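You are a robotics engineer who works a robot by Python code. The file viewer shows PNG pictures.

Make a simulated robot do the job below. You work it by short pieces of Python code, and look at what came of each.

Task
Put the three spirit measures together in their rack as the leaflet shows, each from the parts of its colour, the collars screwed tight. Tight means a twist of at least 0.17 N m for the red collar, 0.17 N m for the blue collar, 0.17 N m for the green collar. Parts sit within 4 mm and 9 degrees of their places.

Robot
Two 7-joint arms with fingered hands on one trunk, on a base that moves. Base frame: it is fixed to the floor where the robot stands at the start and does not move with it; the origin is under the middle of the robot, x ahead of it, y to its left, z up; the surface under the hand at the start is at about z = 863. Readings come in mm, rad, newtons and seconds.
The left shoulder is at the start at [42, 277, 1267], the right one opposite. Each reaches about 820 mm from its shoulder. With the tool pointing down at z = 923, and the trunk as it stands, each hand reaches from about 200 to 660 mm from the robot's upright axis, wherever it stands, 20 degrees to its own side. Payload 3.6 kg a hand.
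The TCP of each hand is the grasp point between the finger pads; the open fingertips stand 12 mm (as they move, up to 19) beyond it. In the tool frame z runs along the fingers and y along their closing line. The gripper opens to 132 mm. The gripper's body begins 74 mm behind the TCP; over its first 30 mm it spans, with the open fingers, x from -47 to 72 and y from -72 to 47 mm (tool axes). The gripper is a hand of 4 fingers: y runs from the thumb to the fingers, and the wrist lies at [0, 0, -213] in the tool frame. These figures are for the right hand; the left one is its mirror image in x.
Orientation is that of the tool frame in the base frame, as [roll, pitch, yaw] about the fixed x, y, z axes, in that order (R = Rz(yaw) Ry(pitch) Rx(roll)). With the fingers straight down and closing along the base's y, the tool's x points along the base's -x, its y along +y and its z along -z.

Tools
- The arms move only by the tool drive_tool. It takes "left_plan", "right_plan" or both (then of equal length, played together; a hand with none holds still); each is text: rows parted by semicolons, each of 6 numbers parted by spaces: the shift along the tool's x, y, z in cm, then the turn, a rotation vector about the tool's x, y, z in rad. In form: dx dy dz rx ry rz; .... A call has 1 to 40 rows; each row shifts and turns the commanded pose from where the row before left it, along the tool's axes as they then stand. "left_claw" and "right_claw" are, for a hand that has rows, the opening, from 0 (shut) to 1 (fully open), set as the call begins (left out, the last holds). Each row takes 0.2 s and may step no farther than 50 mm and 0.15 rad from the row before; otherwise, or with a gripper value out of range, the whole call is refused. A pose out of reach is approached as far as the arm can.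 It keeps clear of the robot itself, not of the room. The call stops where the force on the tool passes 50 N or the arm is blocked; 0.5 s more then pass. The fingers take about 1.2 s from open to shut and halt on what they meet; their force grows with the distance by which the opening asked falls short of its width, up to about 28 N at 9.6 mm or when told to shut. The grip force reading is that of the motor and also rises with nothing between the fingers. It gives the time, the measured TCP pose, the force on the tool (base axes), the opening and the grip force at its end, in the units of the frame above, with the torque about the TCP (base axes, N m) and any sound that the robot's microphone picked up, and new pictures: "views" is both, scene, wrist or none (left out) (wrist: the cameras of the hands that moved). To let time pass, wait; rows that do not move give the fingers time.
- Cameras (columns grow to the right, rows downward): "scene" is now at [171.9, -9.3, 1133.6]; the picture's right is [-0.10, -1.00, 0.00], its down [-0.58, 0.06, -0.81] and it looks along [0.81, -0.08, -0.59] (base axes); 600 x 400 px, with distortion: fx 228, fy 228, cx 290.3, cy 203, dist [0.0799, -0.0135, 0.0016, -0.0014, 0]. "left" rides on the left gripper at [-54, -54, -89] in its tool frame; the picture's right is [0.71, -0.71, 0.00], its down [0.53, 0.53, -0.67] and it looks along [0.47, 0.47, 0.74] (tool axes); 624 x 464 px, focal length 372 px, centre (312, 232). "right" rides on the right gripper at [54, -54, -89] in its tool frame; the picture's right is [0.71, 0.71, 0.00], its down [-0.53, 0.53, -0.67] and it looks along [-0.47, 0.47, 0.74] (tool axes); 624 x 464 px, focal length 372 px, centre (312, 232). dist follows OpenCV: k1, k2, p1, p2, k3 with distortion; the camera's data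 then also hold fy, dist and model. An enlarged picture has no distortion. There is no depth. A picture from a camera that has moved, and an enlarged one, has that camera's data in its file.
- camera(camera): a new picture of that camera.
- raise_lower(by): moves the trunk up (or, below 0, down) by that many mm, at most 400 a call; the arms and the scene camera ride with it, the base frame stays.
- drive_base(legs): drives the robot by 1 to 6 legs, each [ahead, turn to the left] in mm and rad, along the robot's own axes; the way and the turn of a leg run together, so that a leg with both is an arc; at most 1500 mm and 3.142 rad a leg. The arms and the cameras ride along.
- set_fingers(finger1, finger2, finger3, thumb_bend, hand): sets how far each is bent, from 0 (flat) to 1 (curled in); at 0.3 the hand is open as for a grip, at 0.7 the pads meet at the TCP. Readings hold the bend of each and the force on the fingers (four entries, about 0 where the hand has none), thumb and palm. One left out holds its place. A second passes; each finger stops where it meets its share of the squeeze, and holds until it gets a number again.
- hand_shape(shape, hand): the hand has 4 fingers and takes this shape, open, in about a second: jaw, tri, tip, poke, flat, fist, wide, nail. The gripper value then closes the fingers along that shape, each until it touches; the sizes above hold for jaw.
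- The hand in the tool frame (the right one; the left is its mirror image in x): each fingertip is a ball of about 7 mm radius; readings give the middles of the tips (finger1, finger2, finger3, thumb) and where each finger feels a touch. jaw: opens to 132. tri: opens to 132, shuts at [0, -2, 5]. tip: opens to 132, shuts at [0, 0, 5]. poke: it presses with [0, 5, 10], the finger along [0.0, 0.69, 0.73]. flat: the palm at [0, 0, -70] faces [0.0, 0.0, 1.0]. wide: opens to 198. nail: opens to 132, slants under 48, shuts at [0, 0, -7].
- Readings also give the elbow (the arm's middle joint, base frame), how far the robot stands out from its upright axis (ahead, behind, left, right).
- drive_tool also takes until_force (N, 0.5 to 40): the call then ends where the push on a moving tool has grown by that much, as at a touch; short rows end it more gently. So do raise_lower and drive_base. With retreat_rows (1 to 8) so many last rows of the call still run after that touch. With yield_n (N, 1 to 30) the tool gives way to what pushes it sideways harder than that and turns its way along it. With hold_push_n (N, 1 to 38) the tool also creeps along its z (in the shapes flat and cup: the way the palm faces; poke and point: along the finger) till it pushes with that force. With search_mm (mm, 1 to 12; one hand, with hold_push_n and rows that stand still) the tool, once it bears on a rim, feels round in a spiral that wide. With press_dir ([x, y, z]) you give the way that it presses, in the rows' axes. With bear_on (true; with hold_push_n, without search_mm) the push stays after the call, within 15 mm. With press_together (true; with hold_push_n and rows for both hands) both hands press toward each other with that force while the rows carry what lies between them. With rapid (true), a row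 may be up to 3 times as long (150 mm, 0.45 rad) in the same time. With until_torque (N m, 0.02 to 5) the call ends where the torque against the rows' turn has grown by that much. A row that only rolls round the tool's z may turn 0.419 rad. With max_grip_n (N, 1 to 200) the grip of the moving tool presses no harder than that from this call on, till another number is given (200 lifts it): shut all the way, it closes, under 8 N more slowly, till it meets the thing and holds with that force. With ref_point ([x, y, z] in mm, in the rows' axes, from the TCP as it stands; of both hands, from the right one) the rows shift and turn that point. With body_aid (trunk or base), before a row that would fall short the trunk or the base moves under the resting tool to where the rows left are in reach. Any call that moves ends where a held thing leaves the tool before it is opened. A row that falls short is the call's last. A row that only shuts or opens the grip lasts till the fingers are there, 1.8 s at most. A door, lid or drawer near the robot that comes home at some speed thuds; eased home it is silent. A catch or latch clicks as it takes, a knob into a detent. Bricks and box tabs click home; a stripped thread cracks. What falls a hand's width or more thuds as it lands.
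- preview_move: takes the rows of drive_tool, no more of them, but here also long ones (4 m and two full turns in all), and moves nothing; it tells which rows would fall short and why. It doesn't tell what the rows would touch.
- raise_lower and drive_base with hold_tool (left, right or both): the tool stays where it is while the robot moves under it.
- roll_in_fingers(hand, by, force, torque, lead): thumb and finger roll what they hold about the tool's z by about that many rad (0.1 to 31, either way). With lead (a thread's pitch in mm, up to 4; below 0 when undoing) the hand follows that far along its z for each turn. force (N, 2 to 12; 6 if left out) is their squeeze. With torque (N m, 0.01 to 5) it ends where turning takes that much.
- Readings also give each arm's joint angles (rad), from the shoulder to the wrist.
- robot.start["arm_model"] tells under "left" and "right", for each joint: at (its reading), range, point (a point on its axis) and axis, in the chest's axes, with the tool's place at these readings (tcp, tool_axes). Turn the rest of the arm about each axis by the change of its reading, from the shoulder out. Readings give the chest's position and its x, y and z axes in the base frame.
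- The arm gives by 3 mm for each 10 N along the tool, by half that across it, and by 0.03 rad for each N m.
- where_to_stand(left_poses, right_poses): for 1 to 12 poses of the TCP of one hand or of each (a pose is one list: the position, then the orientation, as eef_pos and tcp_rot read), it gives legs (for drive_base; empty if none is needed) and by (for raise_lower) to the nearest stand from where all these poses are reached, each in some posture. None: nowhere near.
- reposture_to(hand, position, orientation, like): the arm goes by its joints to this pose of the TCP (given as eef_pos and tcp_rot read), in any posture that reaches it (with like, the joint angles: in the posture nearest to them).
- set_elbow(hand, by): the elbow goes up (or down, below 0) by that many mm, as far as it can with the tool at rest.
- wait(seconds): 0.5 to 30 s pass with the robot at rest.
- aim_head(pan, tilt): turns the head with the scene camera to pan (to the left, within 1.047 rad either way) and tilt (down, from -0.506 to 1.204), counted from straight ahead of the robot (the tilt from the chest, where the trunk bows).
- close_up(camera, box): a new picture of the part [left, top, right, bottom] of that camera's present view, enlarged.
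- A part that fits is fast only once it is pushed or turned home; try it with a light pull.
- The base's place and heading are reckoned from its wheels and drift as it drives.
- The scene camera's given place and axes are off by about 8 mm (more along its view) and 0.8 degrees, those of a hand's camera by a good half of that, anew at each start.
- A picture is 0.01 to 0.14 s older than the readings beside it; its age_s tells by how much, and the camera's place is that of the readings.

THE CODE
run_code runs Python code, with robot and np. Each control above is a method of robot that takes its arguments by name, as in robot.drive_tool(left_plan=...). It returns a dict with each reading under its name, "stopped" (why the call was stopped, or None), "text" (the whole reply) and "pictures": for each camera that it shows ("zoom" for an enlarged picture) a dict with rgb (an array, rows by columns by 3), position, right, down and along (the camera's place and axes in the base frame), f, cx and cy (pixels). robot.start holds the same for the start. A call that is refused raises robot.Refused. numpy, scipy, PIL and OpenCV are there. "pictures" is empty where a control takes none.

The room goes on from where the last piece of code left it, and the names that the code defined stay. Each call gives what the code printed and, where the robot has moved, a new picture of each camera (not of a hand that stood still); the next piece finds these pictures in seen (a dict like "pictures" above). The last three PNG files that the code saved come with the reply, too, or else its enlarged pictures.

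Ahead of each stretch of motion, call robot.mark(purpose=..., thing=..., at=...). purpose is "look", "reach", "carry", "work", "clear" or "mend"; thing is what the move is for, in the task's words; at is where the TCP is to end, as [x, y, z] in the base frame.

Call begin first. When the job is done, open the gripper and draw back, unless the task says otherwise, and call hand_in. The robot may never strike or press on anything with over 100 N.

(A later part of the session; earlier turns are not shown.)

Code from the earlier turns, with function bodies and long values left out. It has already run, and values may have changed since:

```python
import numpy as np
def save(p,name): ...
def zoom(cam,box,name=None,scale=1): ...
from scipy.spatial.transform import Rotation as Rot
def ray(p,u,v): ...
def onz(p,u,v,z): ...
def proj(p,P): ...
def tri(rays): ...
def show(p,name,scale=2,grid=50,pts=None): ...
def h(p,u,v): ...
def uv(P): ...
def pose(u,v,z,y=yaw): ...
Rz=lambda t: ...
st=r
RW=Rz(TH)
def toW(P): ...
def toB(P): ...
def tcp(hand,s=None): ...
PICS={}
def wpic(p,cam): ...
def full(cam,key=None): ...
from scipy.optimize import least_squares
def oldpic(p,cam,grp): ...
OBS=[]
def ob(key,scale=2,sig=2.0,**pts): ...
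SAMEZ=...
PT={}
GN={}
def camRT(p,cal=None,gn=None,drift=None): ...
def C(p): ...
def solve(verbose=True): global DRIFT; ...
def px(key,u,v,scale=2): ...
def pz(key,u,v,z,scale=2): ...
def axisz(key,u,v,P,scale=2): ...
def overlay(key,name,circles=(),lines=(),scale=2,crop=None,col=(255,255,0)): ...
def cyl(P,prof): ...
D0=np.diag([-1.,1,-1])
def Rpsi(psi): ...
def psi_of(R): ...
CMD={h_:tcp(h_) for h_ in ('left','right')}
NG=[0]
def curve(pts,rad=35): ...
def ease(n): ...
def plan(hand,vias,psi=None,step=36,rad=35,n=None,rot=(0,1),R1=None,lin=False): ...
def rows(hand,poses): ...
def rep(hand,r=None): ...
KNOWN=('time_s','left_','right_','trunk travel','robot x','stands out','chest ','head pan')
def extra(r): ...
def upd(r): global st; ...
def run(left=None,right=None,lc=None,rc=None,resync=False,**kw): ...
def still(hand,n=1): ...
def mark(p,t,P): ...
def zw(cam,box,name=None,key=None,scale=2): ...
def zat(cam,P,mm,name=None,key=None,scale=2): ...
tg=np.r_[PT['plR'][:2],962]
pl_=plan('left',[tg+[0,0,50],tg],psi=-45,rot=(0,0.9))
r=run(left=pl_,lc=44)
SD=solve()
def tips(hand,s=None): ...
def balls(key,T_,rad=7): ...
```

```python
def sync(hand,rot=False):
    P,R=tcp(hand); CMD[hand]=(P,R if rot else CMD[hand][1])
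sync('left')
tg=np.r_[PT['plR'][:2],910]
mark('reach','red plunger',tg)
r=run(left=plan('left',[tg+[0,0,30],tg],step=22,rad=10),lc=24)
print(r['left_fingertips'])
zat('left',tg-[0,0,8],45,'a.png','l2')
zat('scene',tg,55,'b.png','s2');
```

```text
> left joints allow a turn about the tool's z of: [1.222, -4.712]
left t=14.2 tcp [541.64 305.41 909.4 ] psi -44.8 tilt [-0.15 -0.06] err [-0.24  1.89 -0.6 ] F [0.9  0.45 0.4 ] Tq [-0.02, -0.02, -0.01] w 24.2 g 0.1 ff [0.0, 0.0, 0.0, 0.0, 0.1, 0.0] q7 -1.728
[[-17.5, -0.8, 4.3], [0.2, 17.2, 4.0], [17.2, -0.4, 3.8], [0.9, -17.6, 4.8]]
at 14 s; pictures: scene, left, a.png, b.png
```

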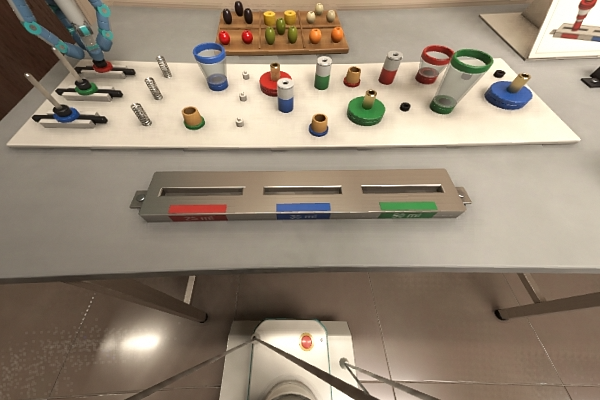

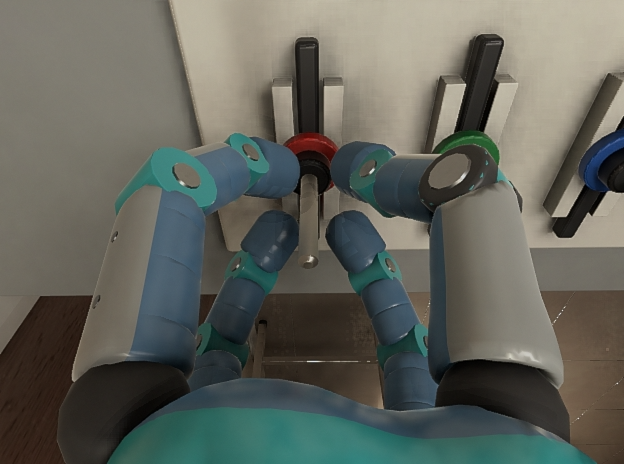

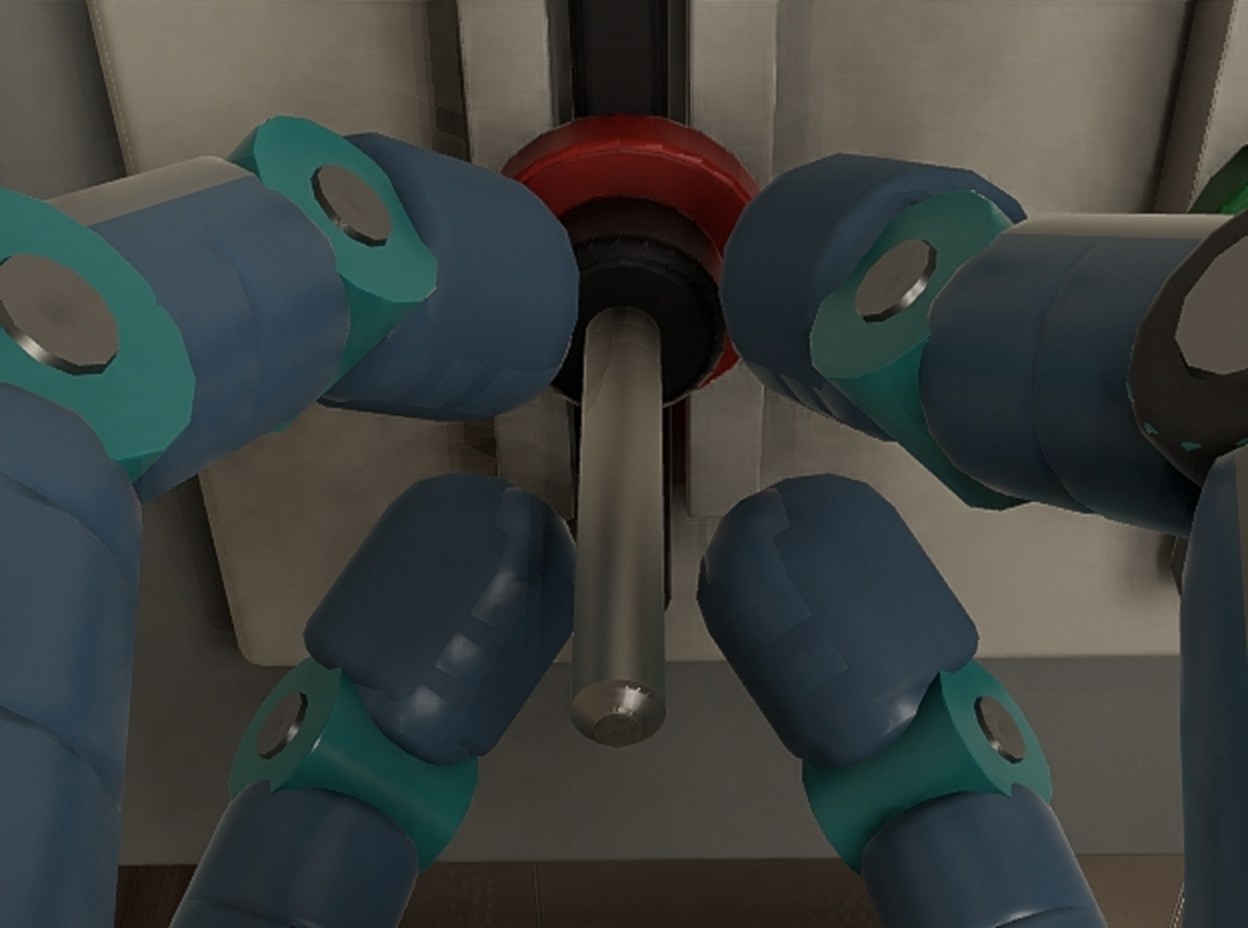

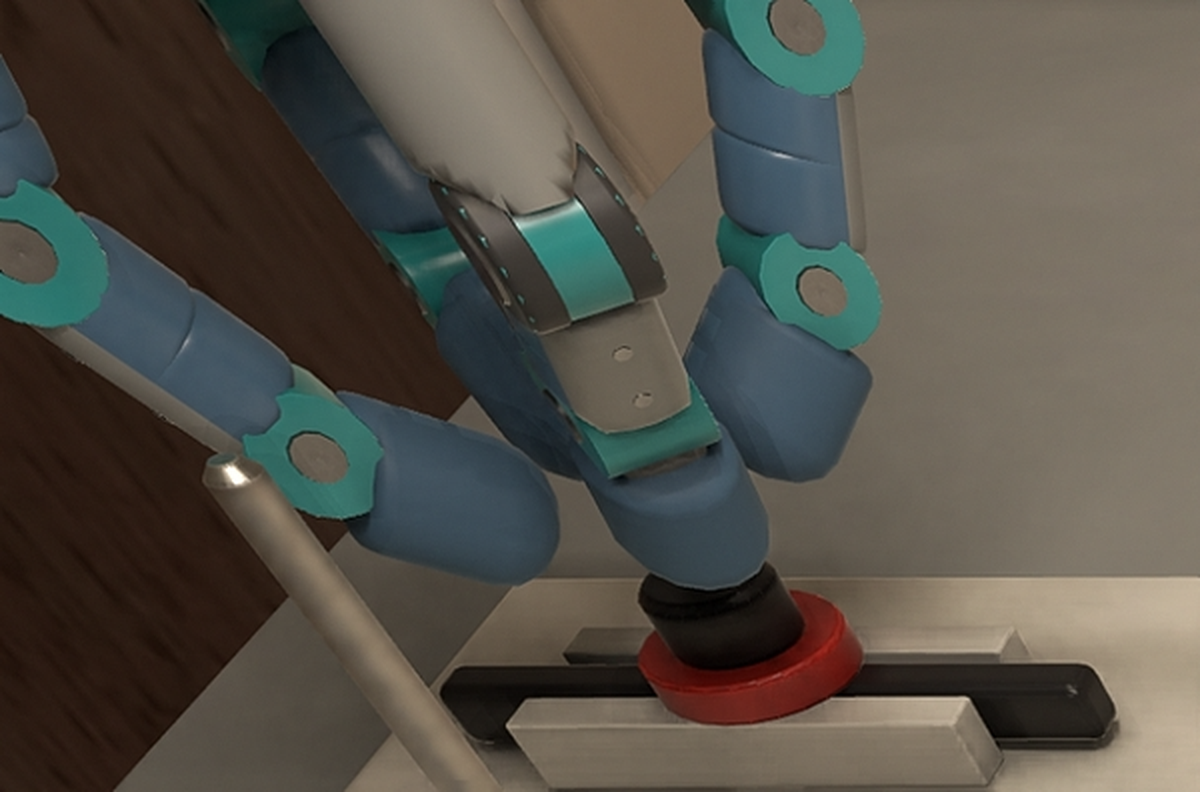

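```python
ob('l2',plR=(616,727),raRc=(759,517),raRd=(687,516))
ob('s2',plG=(228,462))
zw('left',[240,20,400,140],'a.png','l2b')
for k in ['l2','l2b']:
    print(k,{n:np.round((proj(C(k),PT[n])+0.5)*2-0.5) for n in ['plR','raRa','raRb','raRc','raRd','raRe','raRf']})
print({n:np.round((proj(C('s2'),PT[n])+0.5)*2-0.5) for n in ['plG','raRa','raRb','raRc','raRd','raRe','raRf','raRg']})
print(tcp('left'),PICS['l2']['position'], tcp('left')[1].T@(PICS['l2']['position']-tcp('left')[0]))
print(PICS['l1']['tcp'][1].T@(PICS['l1']['position']-PICS['l1']['tcp'][0]))
for k in ['l1','l2']: print(PICS[k]['tcp'][1].T@np.stack([PICS[k][a] for a in ('right','down','along')],1)*100)
for k in ['s_a','s1','s2']: print(PICS[k]['position'],PICS[k]['along']*1000,PICS[k]['right']*1000)
```

```text
l2 {'plR': array([626., 753.]), 'raRa': array([793., -93.]), 'raRb': array([701., -92.]), 'raRc': array([767., 528.]), 'raRd': array([696., 530.]), 'raRe': array([457., -89.]), 'raRf': array([548., -89.])}
l2b {'plR': array([ 546., 1935.]), 'raRa': array([824., 525.]), 'raRb': array([670., 527.]), 'raRc': array([ 780., 1560.]), 'raRd': array([ 663., 1564.]), 'raRe': array([264., 532.]), 'raRf': array([417., 531.])}
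{'plG': array([227., 464.]), 'raRa': array([951., 726.]), 'raRb': array([968., 699.]), 'raRc': array([507., 729.]), 'raRd': array([528., 702.]), 'raRe': array([1013.,  629.]), 'raRf': array([996., 655.]), 'raRg': array([583., 631.])}
(array([541.64, 305.41, 909.4 ]), array([[-0.71,  0.71, -0.  ],
       [ 0.71,  0.71, -0.  ],
       [ 0.  , -0.  , -1.  ]])) [541.36 227.67 999.6 ] [-54.52 -55.56 -90.11]
[-54.78 -54.42 -90.47]
[[ 70.53  52.66  47.46]
 [-70.89  52.62  46.96]
 [ -0.24 -66.76  74.45]]
[[ 70.67  52.61  47.31]
 [-70.75  52.59  47.2 ]
 [ -0.05 -66.83  74.4 ]]
[ 152.52   -0.95 1101.2 ] [ 540.08   -0.78 -841.6 ] [  -1.35 -999.99    0.1 ]
[ 152.33   -1.02 1101.3 ] [ 540.3    -0.81 -841.5 ] [  -1.35 -999.99    0.  ]
[ 152.46   -1.08 1101.2 ] [ 540.23   -0.62 -841.5 ] [  -1.35 -999.99   -0.1 ]
at 14 s; pictures: a.png
```

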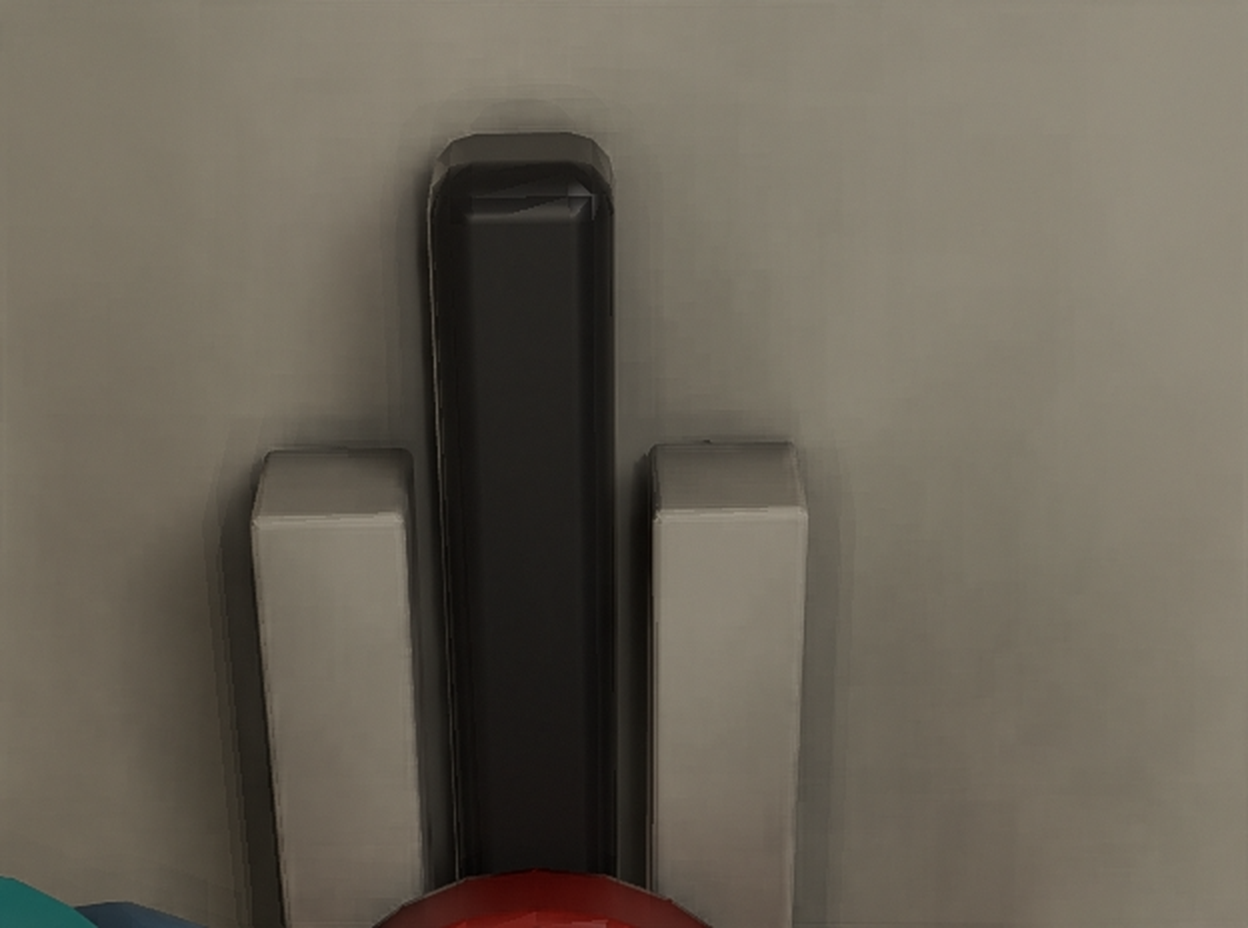

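```python
ob('l2b',raRa=(807,508),raRb=(653,510),raRe=(251,517),raRf=(405,514))
print(PICS['l2']['position']-PICS['l1']['position'], PICS['l2']['tcp'][0]-PICS['l1']['tcp'][0])
def rel(p):
    P,R=p['tcp']; return R.T@(p['position']-P), R.T@np.stack([p[a] for a in ('right','down','along')],1)
for k in ['l_a','l1','l2','r_a']:
    t,R=rel(PICS[k]); print(k,t,np.degrees(Rot.from_matrix(R).as_euler('ZXZ')))
for h_ in ('left','right'):
    p=robot.start['pictures'][h_]; P=np.array(robot.start[h_+'_eef_pos']); R=Rot.from_euler('xyz',robot.start[h_+'_tcp_rot']).as_matrix()
    print(h_,R.T@(p['position']-P),np.degrees(Rot.from_matrix(R.T@np.stack([p[a] for a in ('right','down','along')],1)).as_euler('ZXZ')))
SD=solve()
for n in ['plR','plG','plB','raRa','rA']: print(n,PT[n],SD[n])
print({k:(v[:3],np.degrees(v[3:])) for k,v in GN.items() if k.startswith('left')})
```

```text
[  0.51   3.72 -52.7 ] [  1.16   4.29 -52.4 ]
l_a [-52.54 -54.09 -89.84] [ 134.83   41.95 -179.85]
l1 [-54.78 -54.42 -90.47] [ 134.7    41.88 -179.79]
l2 [-54.52 -55.56 -90.11] [ 134.93   41.94 -179.96]
r_a [ 53.64 -54.14 -88.83] [-134.99   41.96  179.96]
left [-50.94 -52.82 -90.48] [ 134.82   41.93 -179.91]
right [ 53.1  -52.02 -89.67] [-134.68   41.95  179.78]
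cost 24.98799230716438 n 417 210
scene [-6.25 10.54  7.06] [-0.29  0.31 -0.4 ] sd [1.89 1.8  1.76] [0.11 0.14 0.14]
left [ 0.02  1.29 -0.65] [ 0.25  0.03 -0.37] sd [1.36 1.67 1.76] [0.18 0.19 0.19]
right [ 3.28  1.5  -3.  ] [-0.05  0.12  0.09] sd [2.28 1.69 2.  ] [0.13 0.16 0.17]
RZ3 [('bA', [-0.37, 0.67]), ('bC', [0.62, -0.71])]
plR [541.82 305.58 928.63] [1.35 1.52 2.06]
plG [481.65 304.24 928.69] [1.38 1.46 2.06]
plB [421.39 302.81 928.77] [1.38 1.46 2.05]
raRa [530.05 275.44 872.67] [1.26 1.38 2.16]
rA [283.42  74.43 872.35] [1.26 1.6  2.29]
{'left0': (array([-0.02, -0.11,  0.01]), array([-0.03,  0.  ,  0.01])), 'left1': (array([ 0.21, -0.02, -0.47]), array([-0.01, -0.05, -0.01])), 'left2': (array([-0.12,  0.09,  0.48]), array([0.02, 0.01, 0.01]))}
at 14 s; pictures: none, as the robot has not moved
```

```python
def shift(hand,d,n=1,dpsi=0):
    P,R=CMD[hand]; return [(P+np.asarray(d,float)*(i+1)/n,Rz(np.radians(dpsi)*(i+1)/n)@R) for i in range(n)]
mark('reach','red plunger',CMD['left'][0]+[1.4,0,0])
r=run(left=shift('left',[1.4,0,0])+[shift('left',[1.4,0,0])[0]]*3,lc=0,max_grip_n=14)
print(r['left_fingertips'],r['left_bend'])
zat('left',tcp('left')[0]-[0,0,8],45,'a.png','l3');
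```

```text
> left joints allow a turn about the tool's z of: [1.222, -5.236]
left t=15.4 tcp [542.66 305.27 912.1 ] psi -44.8 tilt [-0.15 -0.06] err [-0.62  1.74  2.1 ] F [-0.92 -0.67  0.8 ] Tq [-0.01, -0.03, 0.04] w 0.9 g 14.4 ff [6.4, 6.5, 6.4, 0.0, 5.6, 0.0] q7 -1.733
[[-7.4, 0.6, 5.4], [0.0, 7.9, 6.5], [6.7, 0.0, 5.5], [-0.2, -6.6, 5.0]] [0.7, 0.69, 0.7, 0.7]
at 15 s; pictures: scene, left, a.png
```

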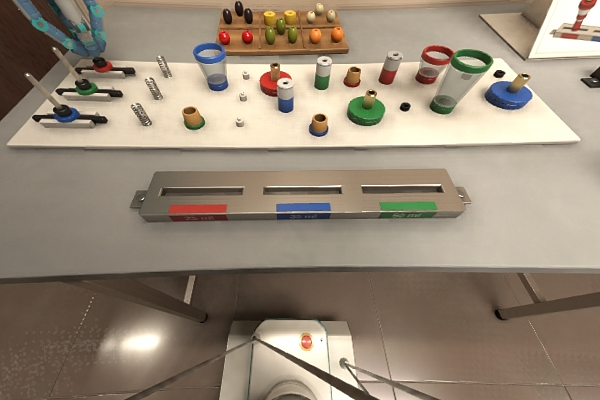

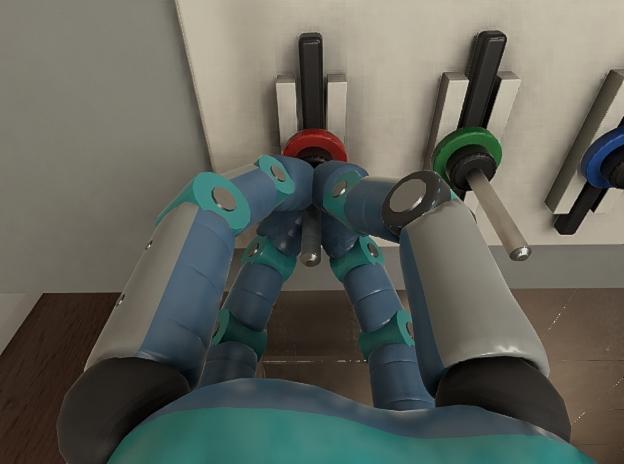

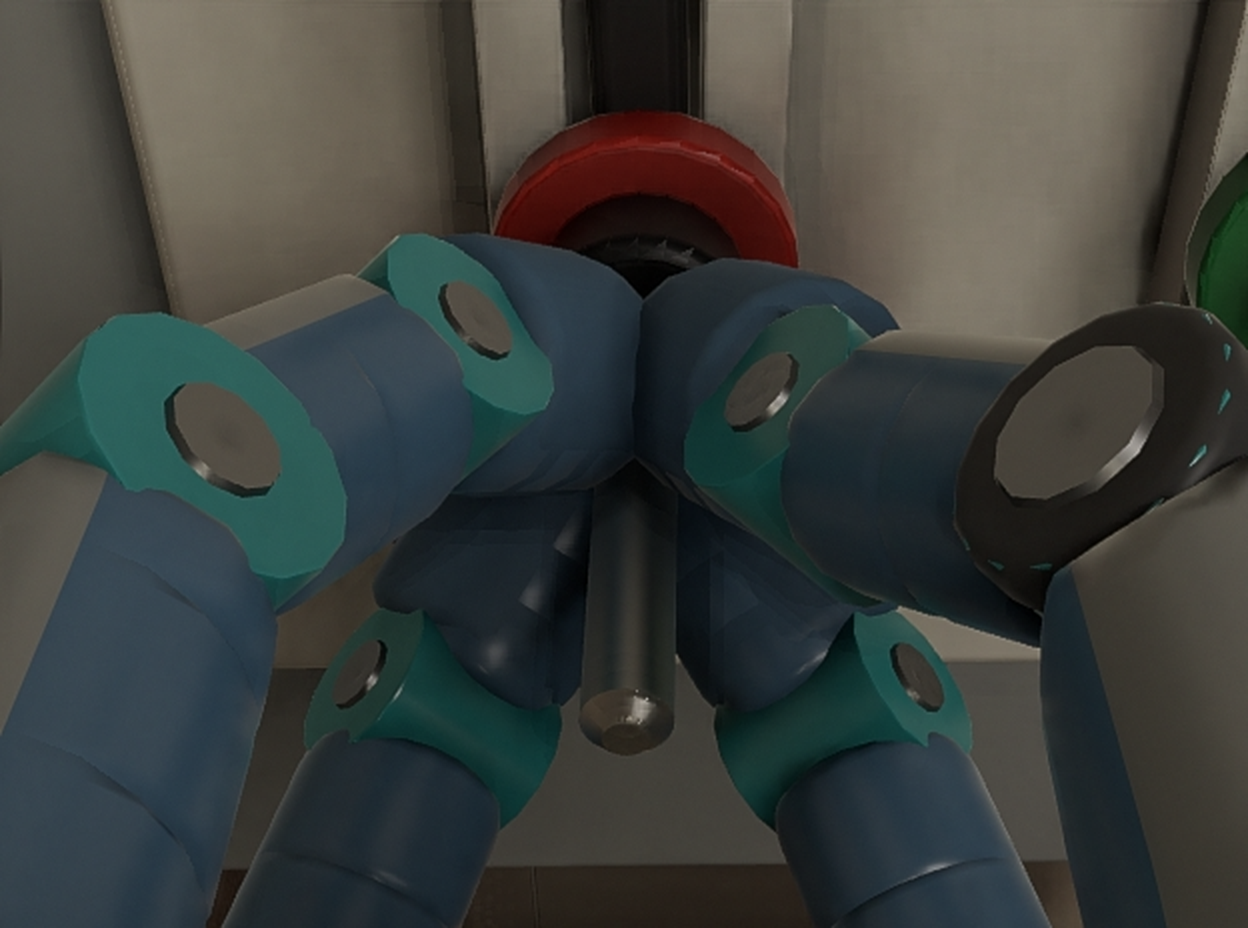

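```python
mark('carry','red plunger',[301,103,930])
r=run(left=plan('left',[CMD['left'][0]+[0,0,25]],step=10))
print(r['left_fingertips'],r['chest position'])
zw('left',[200,60,430,290],'a.png','l4')
zat('scene',tcp('left')[0]-[0,0,25],60,'b.png','s4');
```

```text
> left joints allow a turn about the tool's z of: [1.222, -4.712]
left t=16.5 tcp [543.08 302.75 937.5 ] psi -44.8 tilt [-0.06 -0.15] err [-0.2  -0.78  2.5 ] F [-0.26  0.12 -0.1 ] Tq [0.03, 0.03, -0.02] w 1.3 g 14.4 ff [12.6, 14.1, 12.5, 0.0, 11.9, 0.0] q7 -1.717
[[-7.4, 0.6, 5.4], [-0.1, 8.8, 5.0], [6.7, 0.0, 5.5], [-0.3, -5.8, 5.1]] [266.7, 129.4, 1247.7]
at 17 s; pictures: scene, left, a.png, b.png
```

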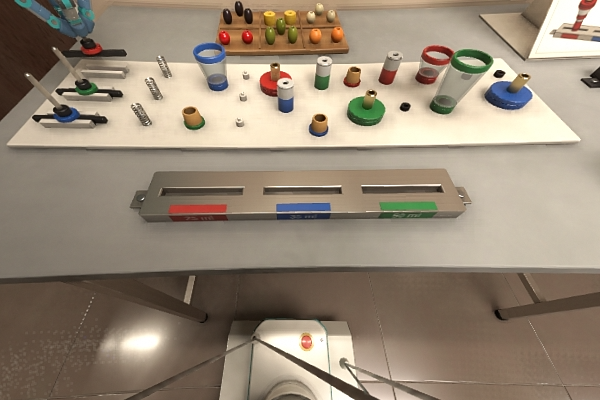

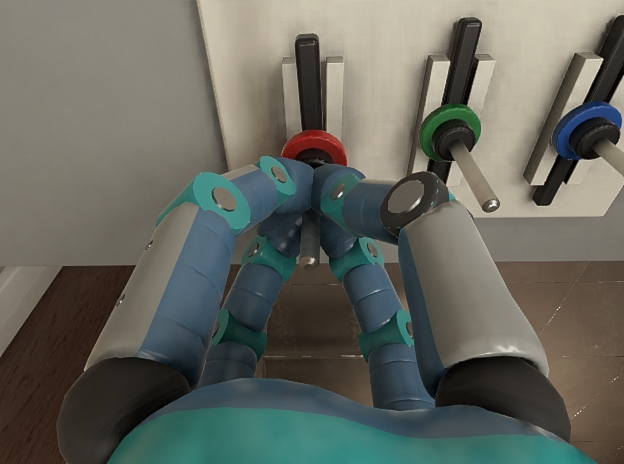

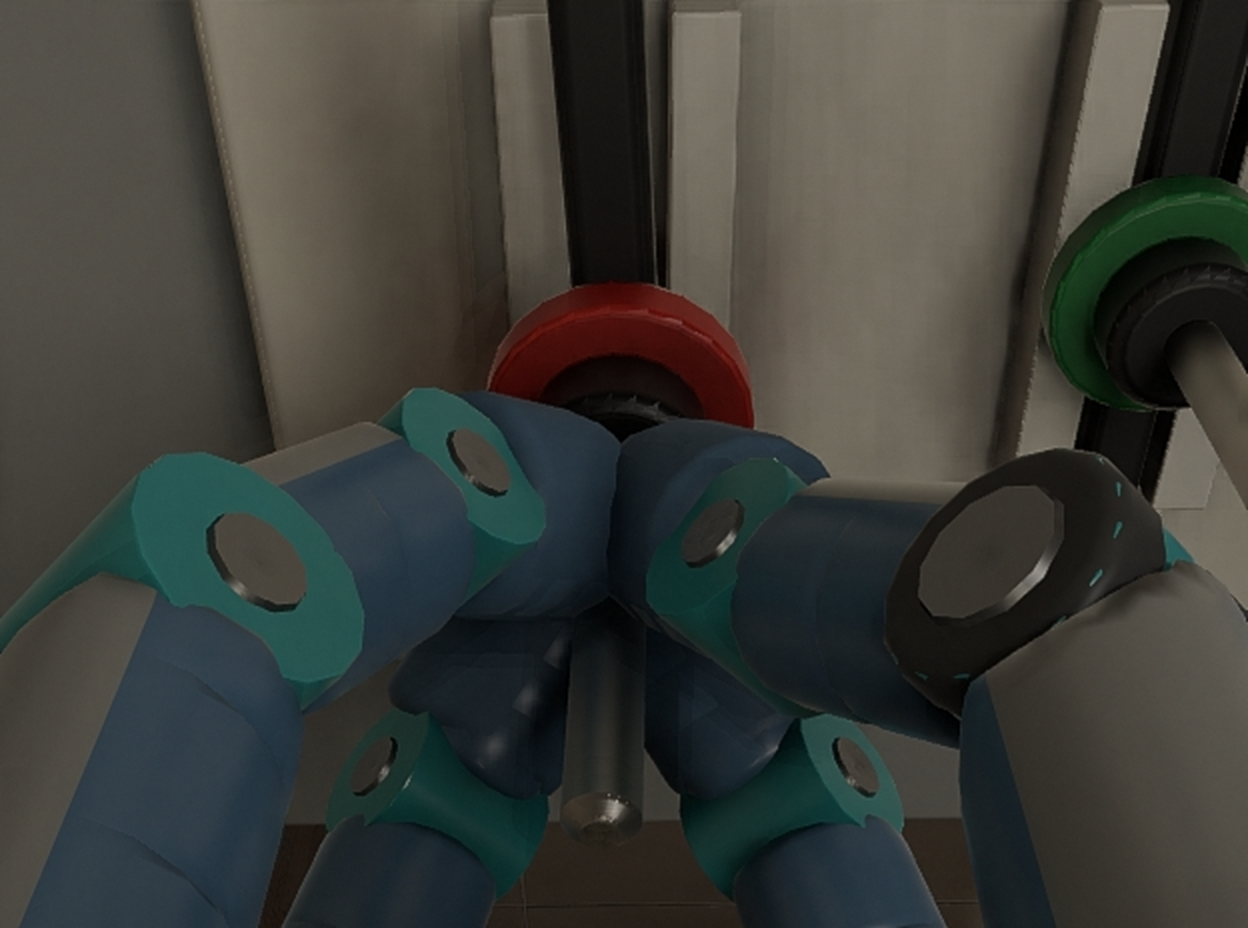

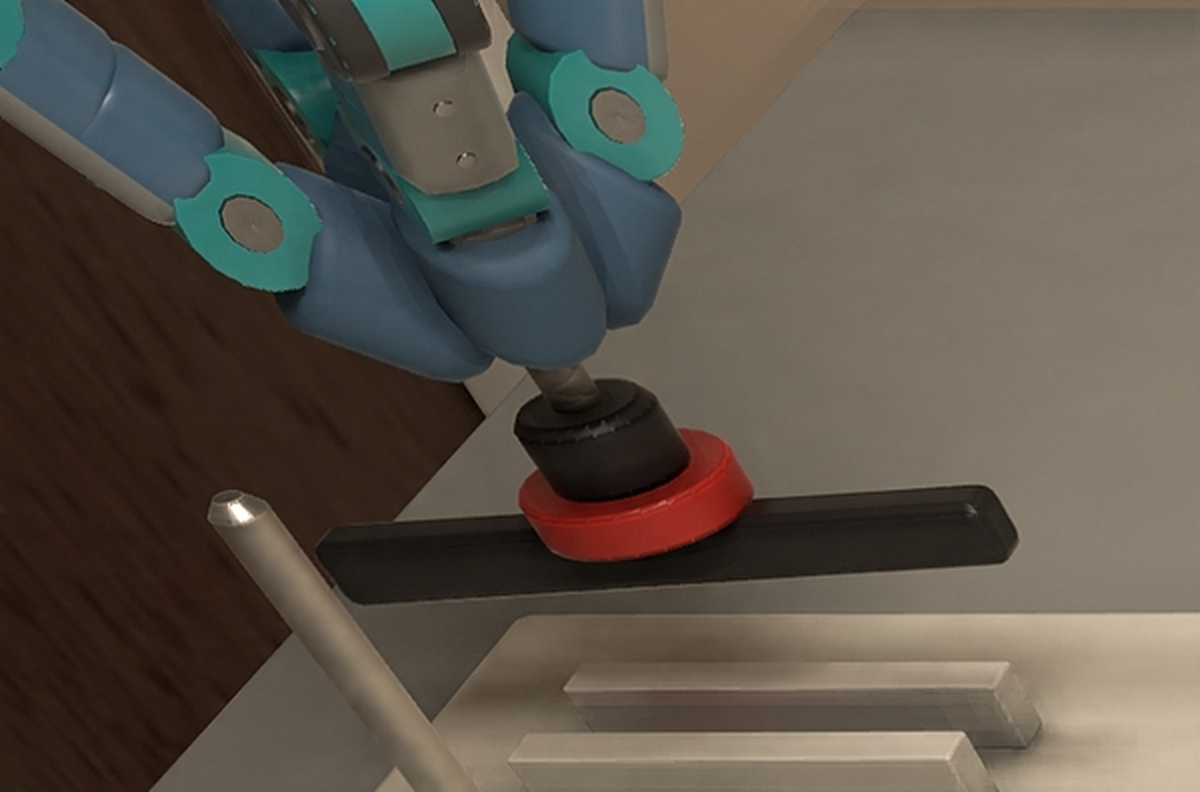

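```python
def slotc():
    out={}
    z=PT['rA'][2]
    Q=[pz(k,u,v,z) for k,u,v in [('s_d',201,380),('s_d',178,441),('s_d',742,371),('s_d',740,431),('s_d',878,370),('s_d',876,429),('s_e',324,364),('s_e',332,424),('s_e',456,362),('s_e',464,421),('s_e',984,357),('s_e',1014,416)]]
    return dict(R=np.mean(Q[:4],0),B=np.mean(Q[4:8],0),G=np.mean(Q[8:],0))
SL=slotc(); print(SL)
P0=CMD['left'][0]; tg=np.r_[SL['R'][:2]+[1,0],930]
pl_=plan('left',[[P0[0],P0[1],1000],[tg[0],tg[1],1000],tg],psi=-47,rad=45)
print(len(pl_),robot.preview_move(left_plan=rows('left',pl_))['text'])
mark('carry','red plunger',tg)
r=run(left=pl_)
print(r['left_fingertips'],r['chest position'],r['left_joint angles'])
zw('left',[200,10,430,290],'a.png','l5')
zat('scene',tcp('left')[0]-[0,0,40],65,'b.png','s5');
```

```text
{'R': array([300.61, 104.73, 872.35]), 'B': array([303.36, -10.76, 872.35]), 'G': array([ 305.87, -125.81,  872.35])}
14 every row is in reach
left fingertips at the last pose, as now bent (base frame): [[586.0, 116.0, 926.0], [590.0, 126.0, 926.0], [580.0, 129.0, 926.0], [577.0, 120.0, 926.0]]
  > left joints allow a turn about the tool's z of: [2.443, -3.84]
left t=19.8 tcp [302.67 104.89 933.9 ] psi -47.0 tilt [-0.28 -0.26] err [1.06 0.16 3.9 ] F [-0.11  0.28  0.1 ] Tq [0.0, 0.01, 0.04] w 1.4 g 13.6 ff [12.6, 14.8, 12.7, 0.1, 11.5, 0.1] q7 -0.679
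[[-7.4, 0.6, 5.4], [-0.1, 8.8, 5.0], [6.7, 0.0, 5.5], [-0.9, -6.1, 3.7]] [266.6, 129.4, 1247.7] [1.131, 0.663, -1.349, 2.168, -1.932, 1.539, -0.679]
at 20 s; pictures: scene, left, a.png, b.png
```

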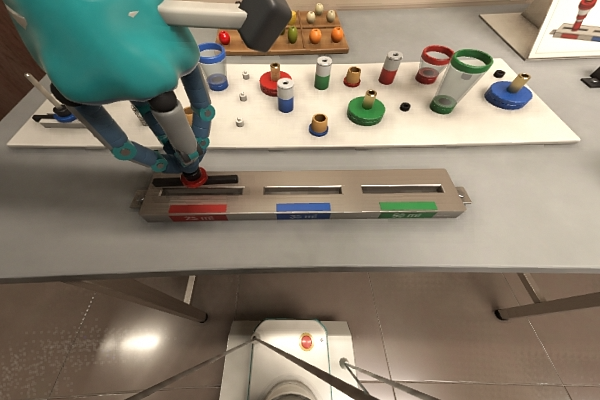

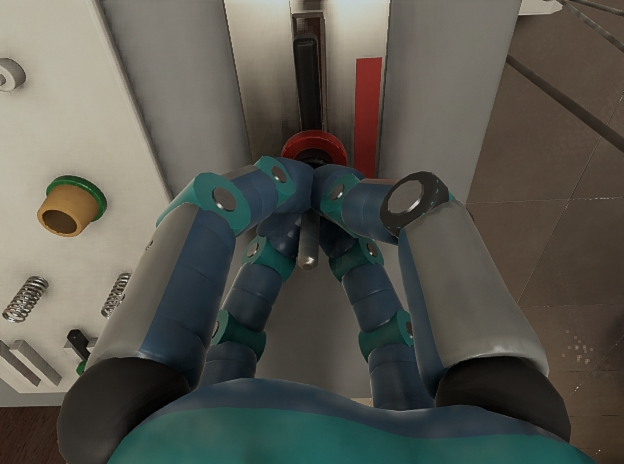

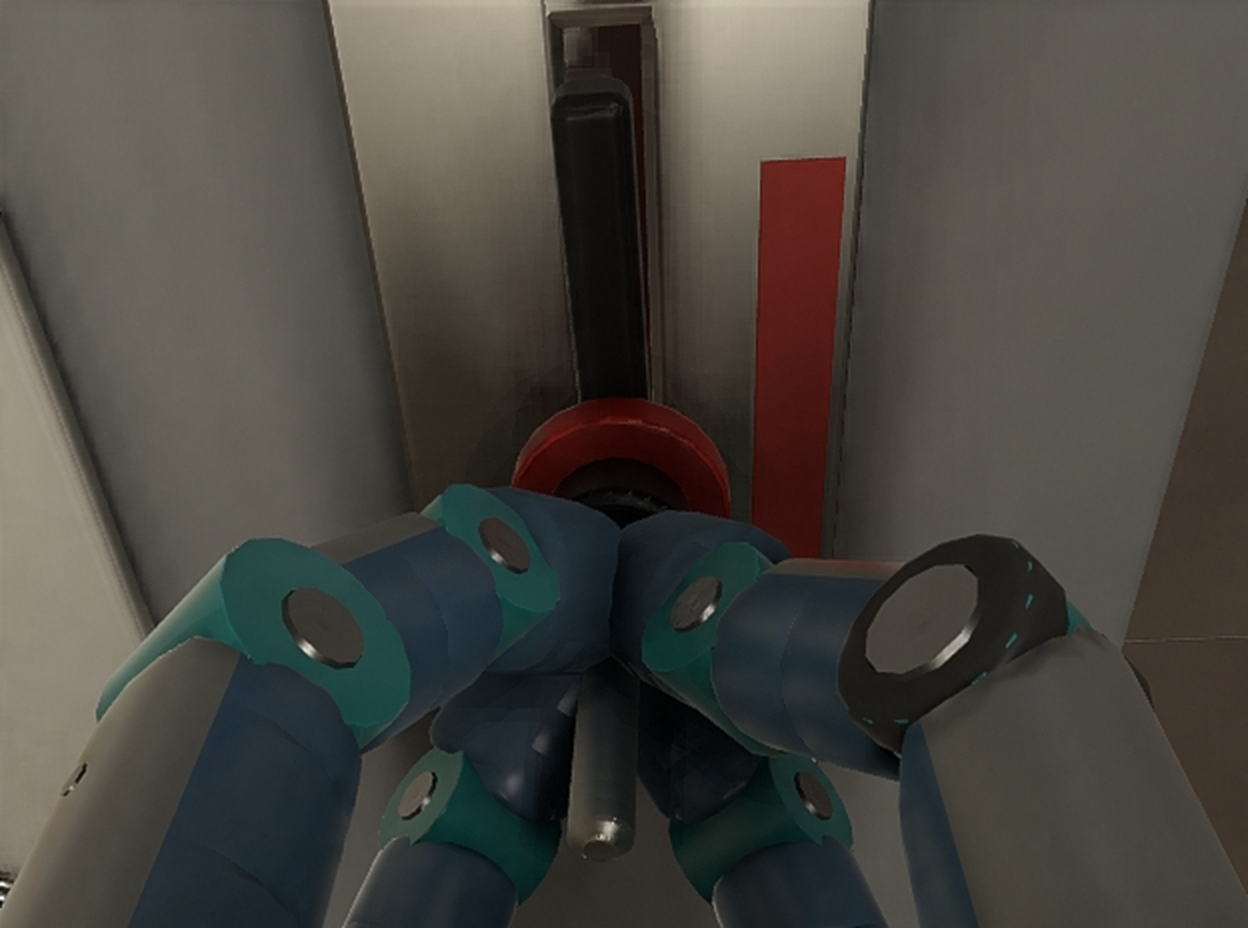

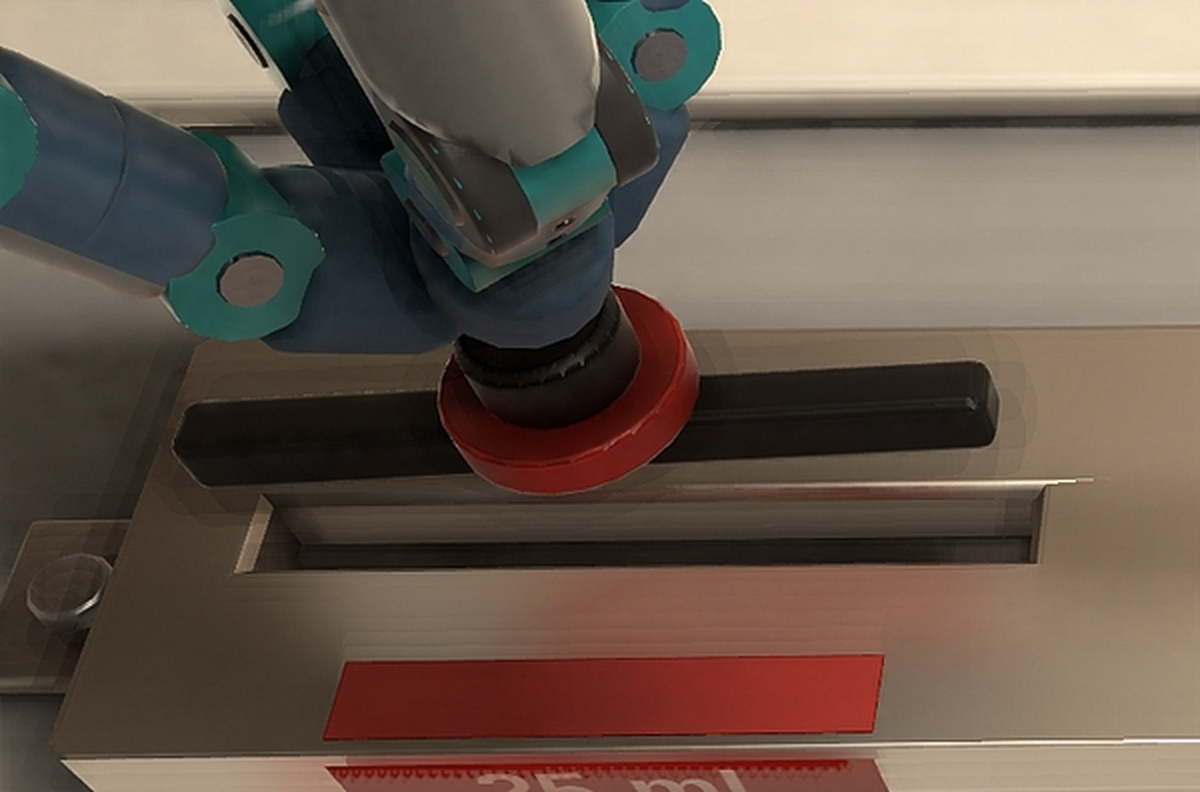

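```python
ob('l5',rA=(761,161),rB=(846,157),sR3=(546,9),sR4=(658,5))
ob('s5',rD=(346,662),rC=(324,740),rA=(885,655),rB=(873,733),sR1=(262,494),sR2=(234,574),sR3=(1049,481),sR4=(1041,563))
SAMEZ[7]+=['sR3','sR4']
zw('left',[0,150,160,340],None,'l5b')
SD=solve()
def fitpose(cons,x0,prior=(20,20,20,.1,.1,.2),free=None):
    """cons: (key,kind,geom,[(u,v)..]) ; kind c: circle (z,r); p: point; l: line; s: silhouette of the axis cylinder"""
    a=np.linspace(0,2*np.pi,181); x0=np.array(x0,float); cams={c[0]:C(c[0]) for c in cons}
    def res(x):
        R=Rot.from_rotvec([x[3],x[4],0]).as_matrix()@Rz(x[5]); out=[]
        for key,kind,g,pts in cons:
            p=cams[key]; s=((x[:3]-p['position'])@p['along'])/p['f']/2
            if kind=='c': Q=np.stack([g[1]*np.cos(a),g[1]*np.sin(a),g[0]+0*a],1)
            else: Q=np.array(g,float).reshape(-1,3)
            q=(proj(p,Q@R.T+x[:3])+0.5)*2-0.5
            for w in pts:
                w=np.array(w,float)
                if kind=='p': out+=list((q[0]-w)*s)
                else:
                    i=0 if kind=='l' else np.argmin(np.linalg.norm((q[:-1]+q[1:])/2-w,axis=1))
                    t=q[i+1]-q[i]; t/=np.linalg.norm(t); out.append((t[0]*(w-q[i])[1]-t[1]*(w-q[i])[0])*s)
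        return np.r_[np.array(out)/0.2,(x-x0)/np.array(prior)]
    s=least_squares(res,x0,x_scale=[1,1,1,.02,.02,.02]); x=s.x
    print('pose',x[:3],'deg',np.degrees(x[3:]),'res mm',s.fun[:-6]*0.2)
    return x
def draw(key,name,x,prof=(),lines=(),crop=None,scale=2):
    R=Rot.from_rotvec([x[3],x[4],0]).as_matrix()@Rz(x[5]); a=np.linspace(0,2*np.pi,41)
    L=[np.stack([r_*np.cos(a),r_*np.sin(a),z+0*a],1)@R.T+x[:3] for z,r_ in prof]+[np.array(l,float)@R.T+x[:3] for l in lines]
    return overlay(key,name,lines=L,crop=crop,scale=scale)
PLp=[(9,13),(13,13),(13,8.5),(21,8.5),(62,3)]
def rect(z,a,b): return [(-a,-b,z),(a,-b,z),(a,b,z),(-a,b,z),(-a,-b,z)]
x=fitpose([('l5','p',(0,0,64.5),[(597,849)]),
 ('l5','c',(12.7,13),[(622,421),(513,490),(730,500),(560,437),(690,443)]),
 ('s5','c',(12.7,13),[(441,415),(530,467),(640,430),(683,370)]),
 ('l5','l',[(0,-44,7),(0,44,7)],[(593,120),(614.5,400)]),
 ('s5','l',[(4,-44,8.5),(4,44,8.5)],[(200,402),(430,391),(720,373),(960,362)]),
 ],[301,105,888,0,0,0])
draw('l5','a.png',x,PLp,[rect(9,4,44),rect(0,4,44)],crop=(400,0,860,900))
draw('s5','b.png',x,PLp,[rect(9,4,44),rect(0,4,44)],crop=(100,250,1100,600))
SL=slotc(); print(SL); print([PT['sR%d'%i] for i in (1,2,3,4)])
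```

```text
cost 30.05585526611164 n 457 228
scene [-6.89 10.26  7.09] [-0.3   0.35 -0.35] sd [1.37 1.51 1.71] [0.1  0.1  0.09]
left [-0.22  1.32 -0.65] [ 0.27  0.02 -0.35] sd [1.28 1.65 1.73] [0.18 0.17 0.15]
right [ 3.74  1.61 -2.87] [-0.03  0.09  0.14] sd [2.09 1.58 1.89] [0.13 0.15 0.13]
RZ3 [('bA', [-0.36, 0.68]), ('bC', [0.63, -0.7])]
pose [300.35 105.67 886.68] deg [-2.4   2.77  2.49] res mm [-0.2   0.22 -0.4  -0.05  0.01 -0.57 -0.3  -0.81 -0.91 -0.26  0.31  0.01  0.09 -0.23 -0.4  -0.16 -0.39]
{'R': array([300.76, 105.07, 872.56]), 'B': array([303.38, -10.33, 872.56]), 'G': array([ 305.76, -125.31,  872.56])}
[array([305.5 , 151.17, 872.55]), array([293.61, 151.03, 872.6 ]), array([307.76,  58.76, 872.57]), array([295.73,  58.58, 872.62])]
at 20 s; pictures: a.png, b.png
```

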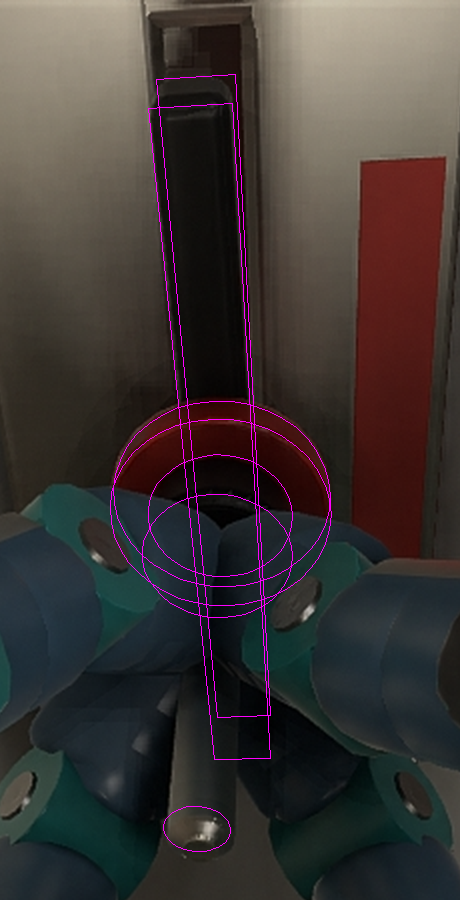

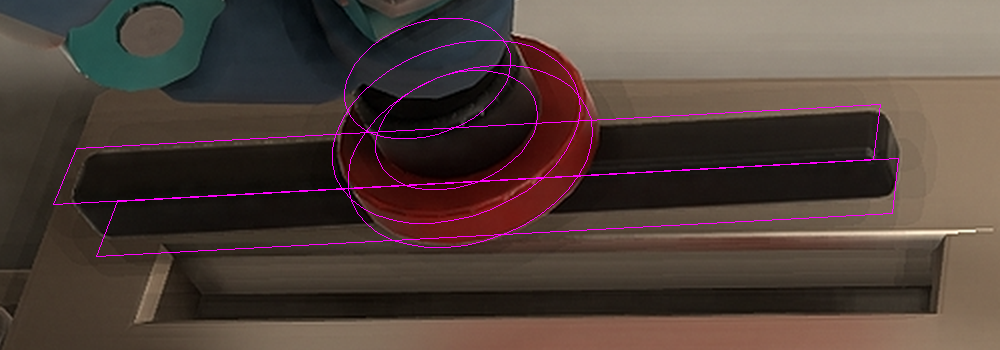

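```python
def corrected(hand,x,goal,yaw=None,gain=1.0):
    "tool pose that puts the held part (pose x) upright at goal"
    P,R=CMD[hand]; Pm=tcp(hand)[0]
    Q=Rot.from_rotvec(-gain*np.array([x[3],x[4],0])).as_matrix()
    if yaw is not None: Q=Rz(np.radians(yaw)-x[5])@Q
    return np.asarray(goal,float)+Q@(Pm-x[:3])+(P-Pm), Q@R
def line(A,B,n):
    rv=Rot.from_matrix(B[1]@A[1].T).as_rotvec()
    return [(A[0]+(B[0]-A[0])*(i+1)/n,Rot.from_rotvec(rv*(i+1)/n).as_matrix()@A[1]) for i in range(n)]
def down(A,d,n): return line(A,(A[0]-[0,0,d],A[1]),n)
x[1]-=0.5
A=corrected('left',x,[300.7,105.0,878],yaw=1.3)
mark('carry','red plunger',A[0]-[0,0,14])
r=run(left=line(CMD['left'],A,3)+down(A,18,7),until_force=5)
print(r['left_fingertips'])
zw('left',[200,10,430,290],'a.png','l6',scale=1)
zat('scene',[301,105,880],65,'b.png','s6');
```

```text
> left joints allow a turn about the tool's z of: [2.618, -3.84]
  > stopped in row 8 (left hand): the force on the tool changed by as much as was asked; the commanded pose now lies on the row's line, as far along as the tool got
left t=21.9 tcp [301.24 102.74 914.4 ] psi -48.2 tilt [2.94 2.17] err [ 1.6   0.16 11.08] F [-0.02  2.02  2.2 ] Tq [-0.01, 0.0, -0.05] w 1.4 g 13.7 ff [12.8, 15.5, 12.8, 0.0, 12.0, 0.0] q7 -0.646
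STOPPED: stopped in row 8 (left hand): the force on the tool changed by as much as was asked; the commanded pose now lies on the row's line, as far along as the tool got
[[-6.5, 0.2, 5.5], [-0.1, 8.8, 5.0], [6.7, 0.0, 5.5], [-0.5, -4.8, 4.5]]
at 22 s; pictures: scene, left, a.png, b.png
```

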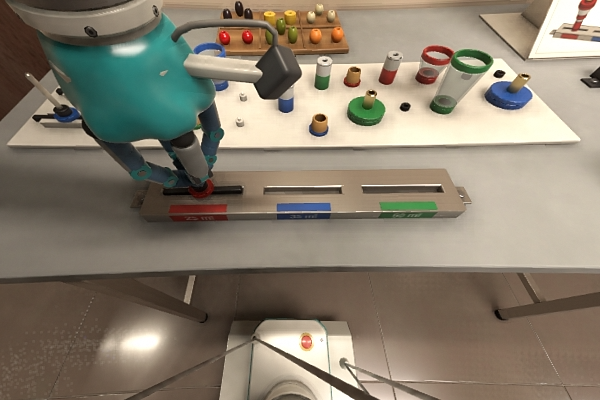

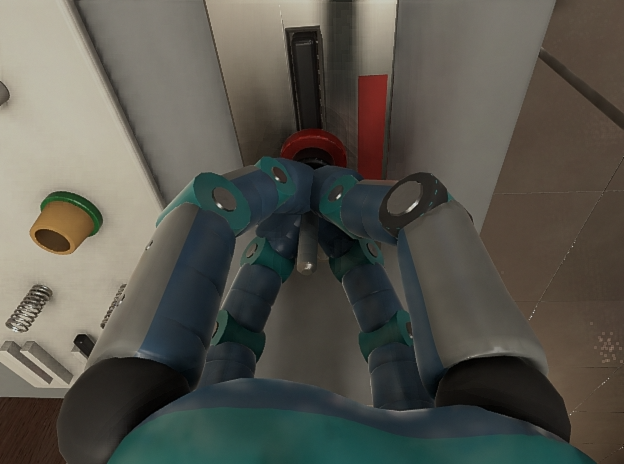

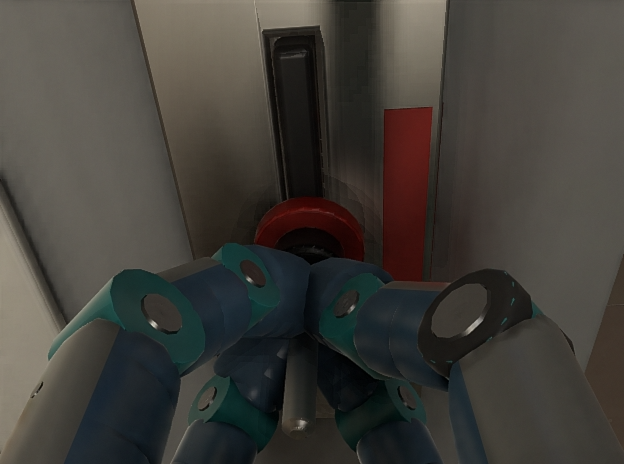

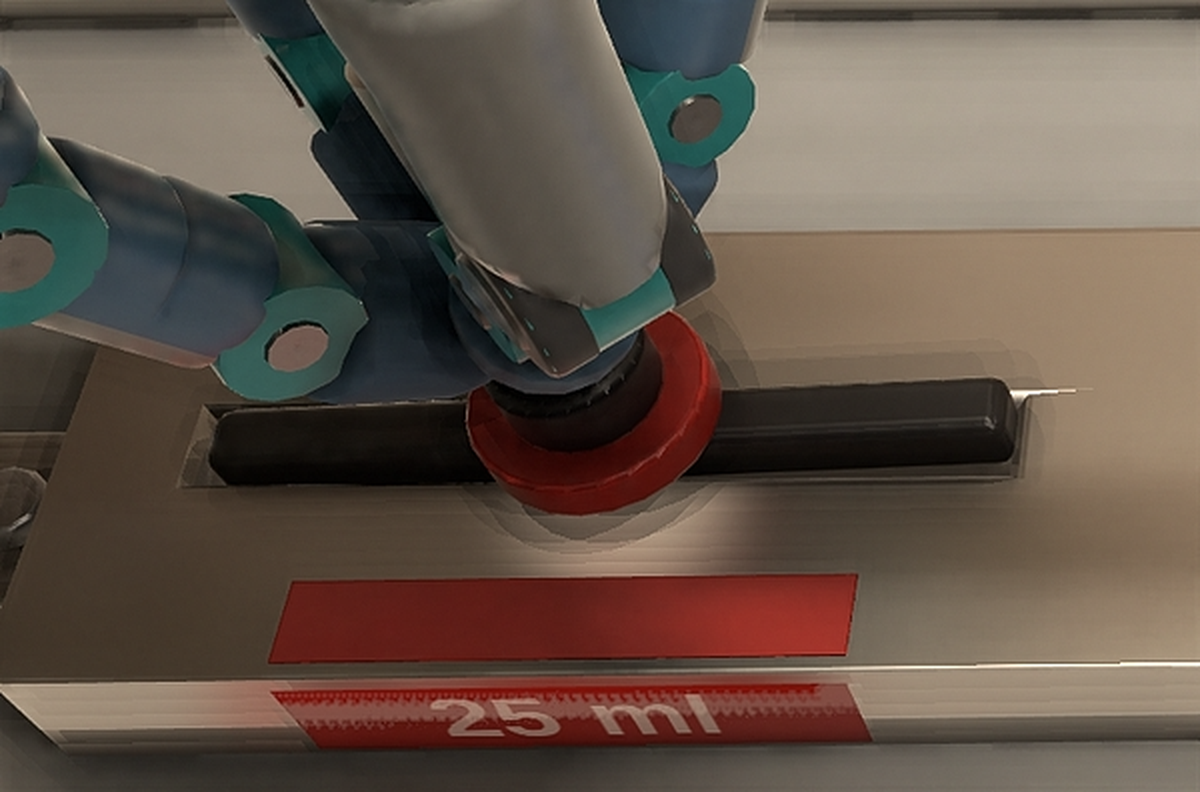

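```python
A=(CMD['left'][0]+[0,1.3,-1],CMD['left'][1])
mark('work','red plunger',A[0]-[0,0,4])
r=run(left=[A]+down(A,7,4),until_force=7)
print(r['left_fingertips'])
zat('scene',[301,105,880],65,'b.png','s6');
```

```text
> left joints allow a turn about the tool's z of: [2.618, -3.84]
  > stopped in row 5 (left hand): the force on the tool changed by as much as was asked; the commanded pose now lies on the row's line, as far along as the tool got
left t=23.4 tcp [300.89 105.92 910.8 ] psi -48.3 tilt [2.87 2.25] err [-0.35  1.88  4.4 ] F [0.71 3.48 4.  ] Tq [-0.01, -0.02, 0.02] w 2.0 g 14.0 ff [13.6, 16.2, 13.5, 0.0, 12.2, 0.0] q7 -0.651
STOPPED: stopped in row 5 (left hand): the force on the tool changed by as much as was asked; the commanded pose now lies on the row's line, as far along as the tool got
[[-6.1, 0.0, 4.0], [-0.1, 8.8, 5.0], [6.7, 0.0, 5.5], [-0.5, -4.8, 4.5]]
at 23 s; pictures: scene, left, b.png
```

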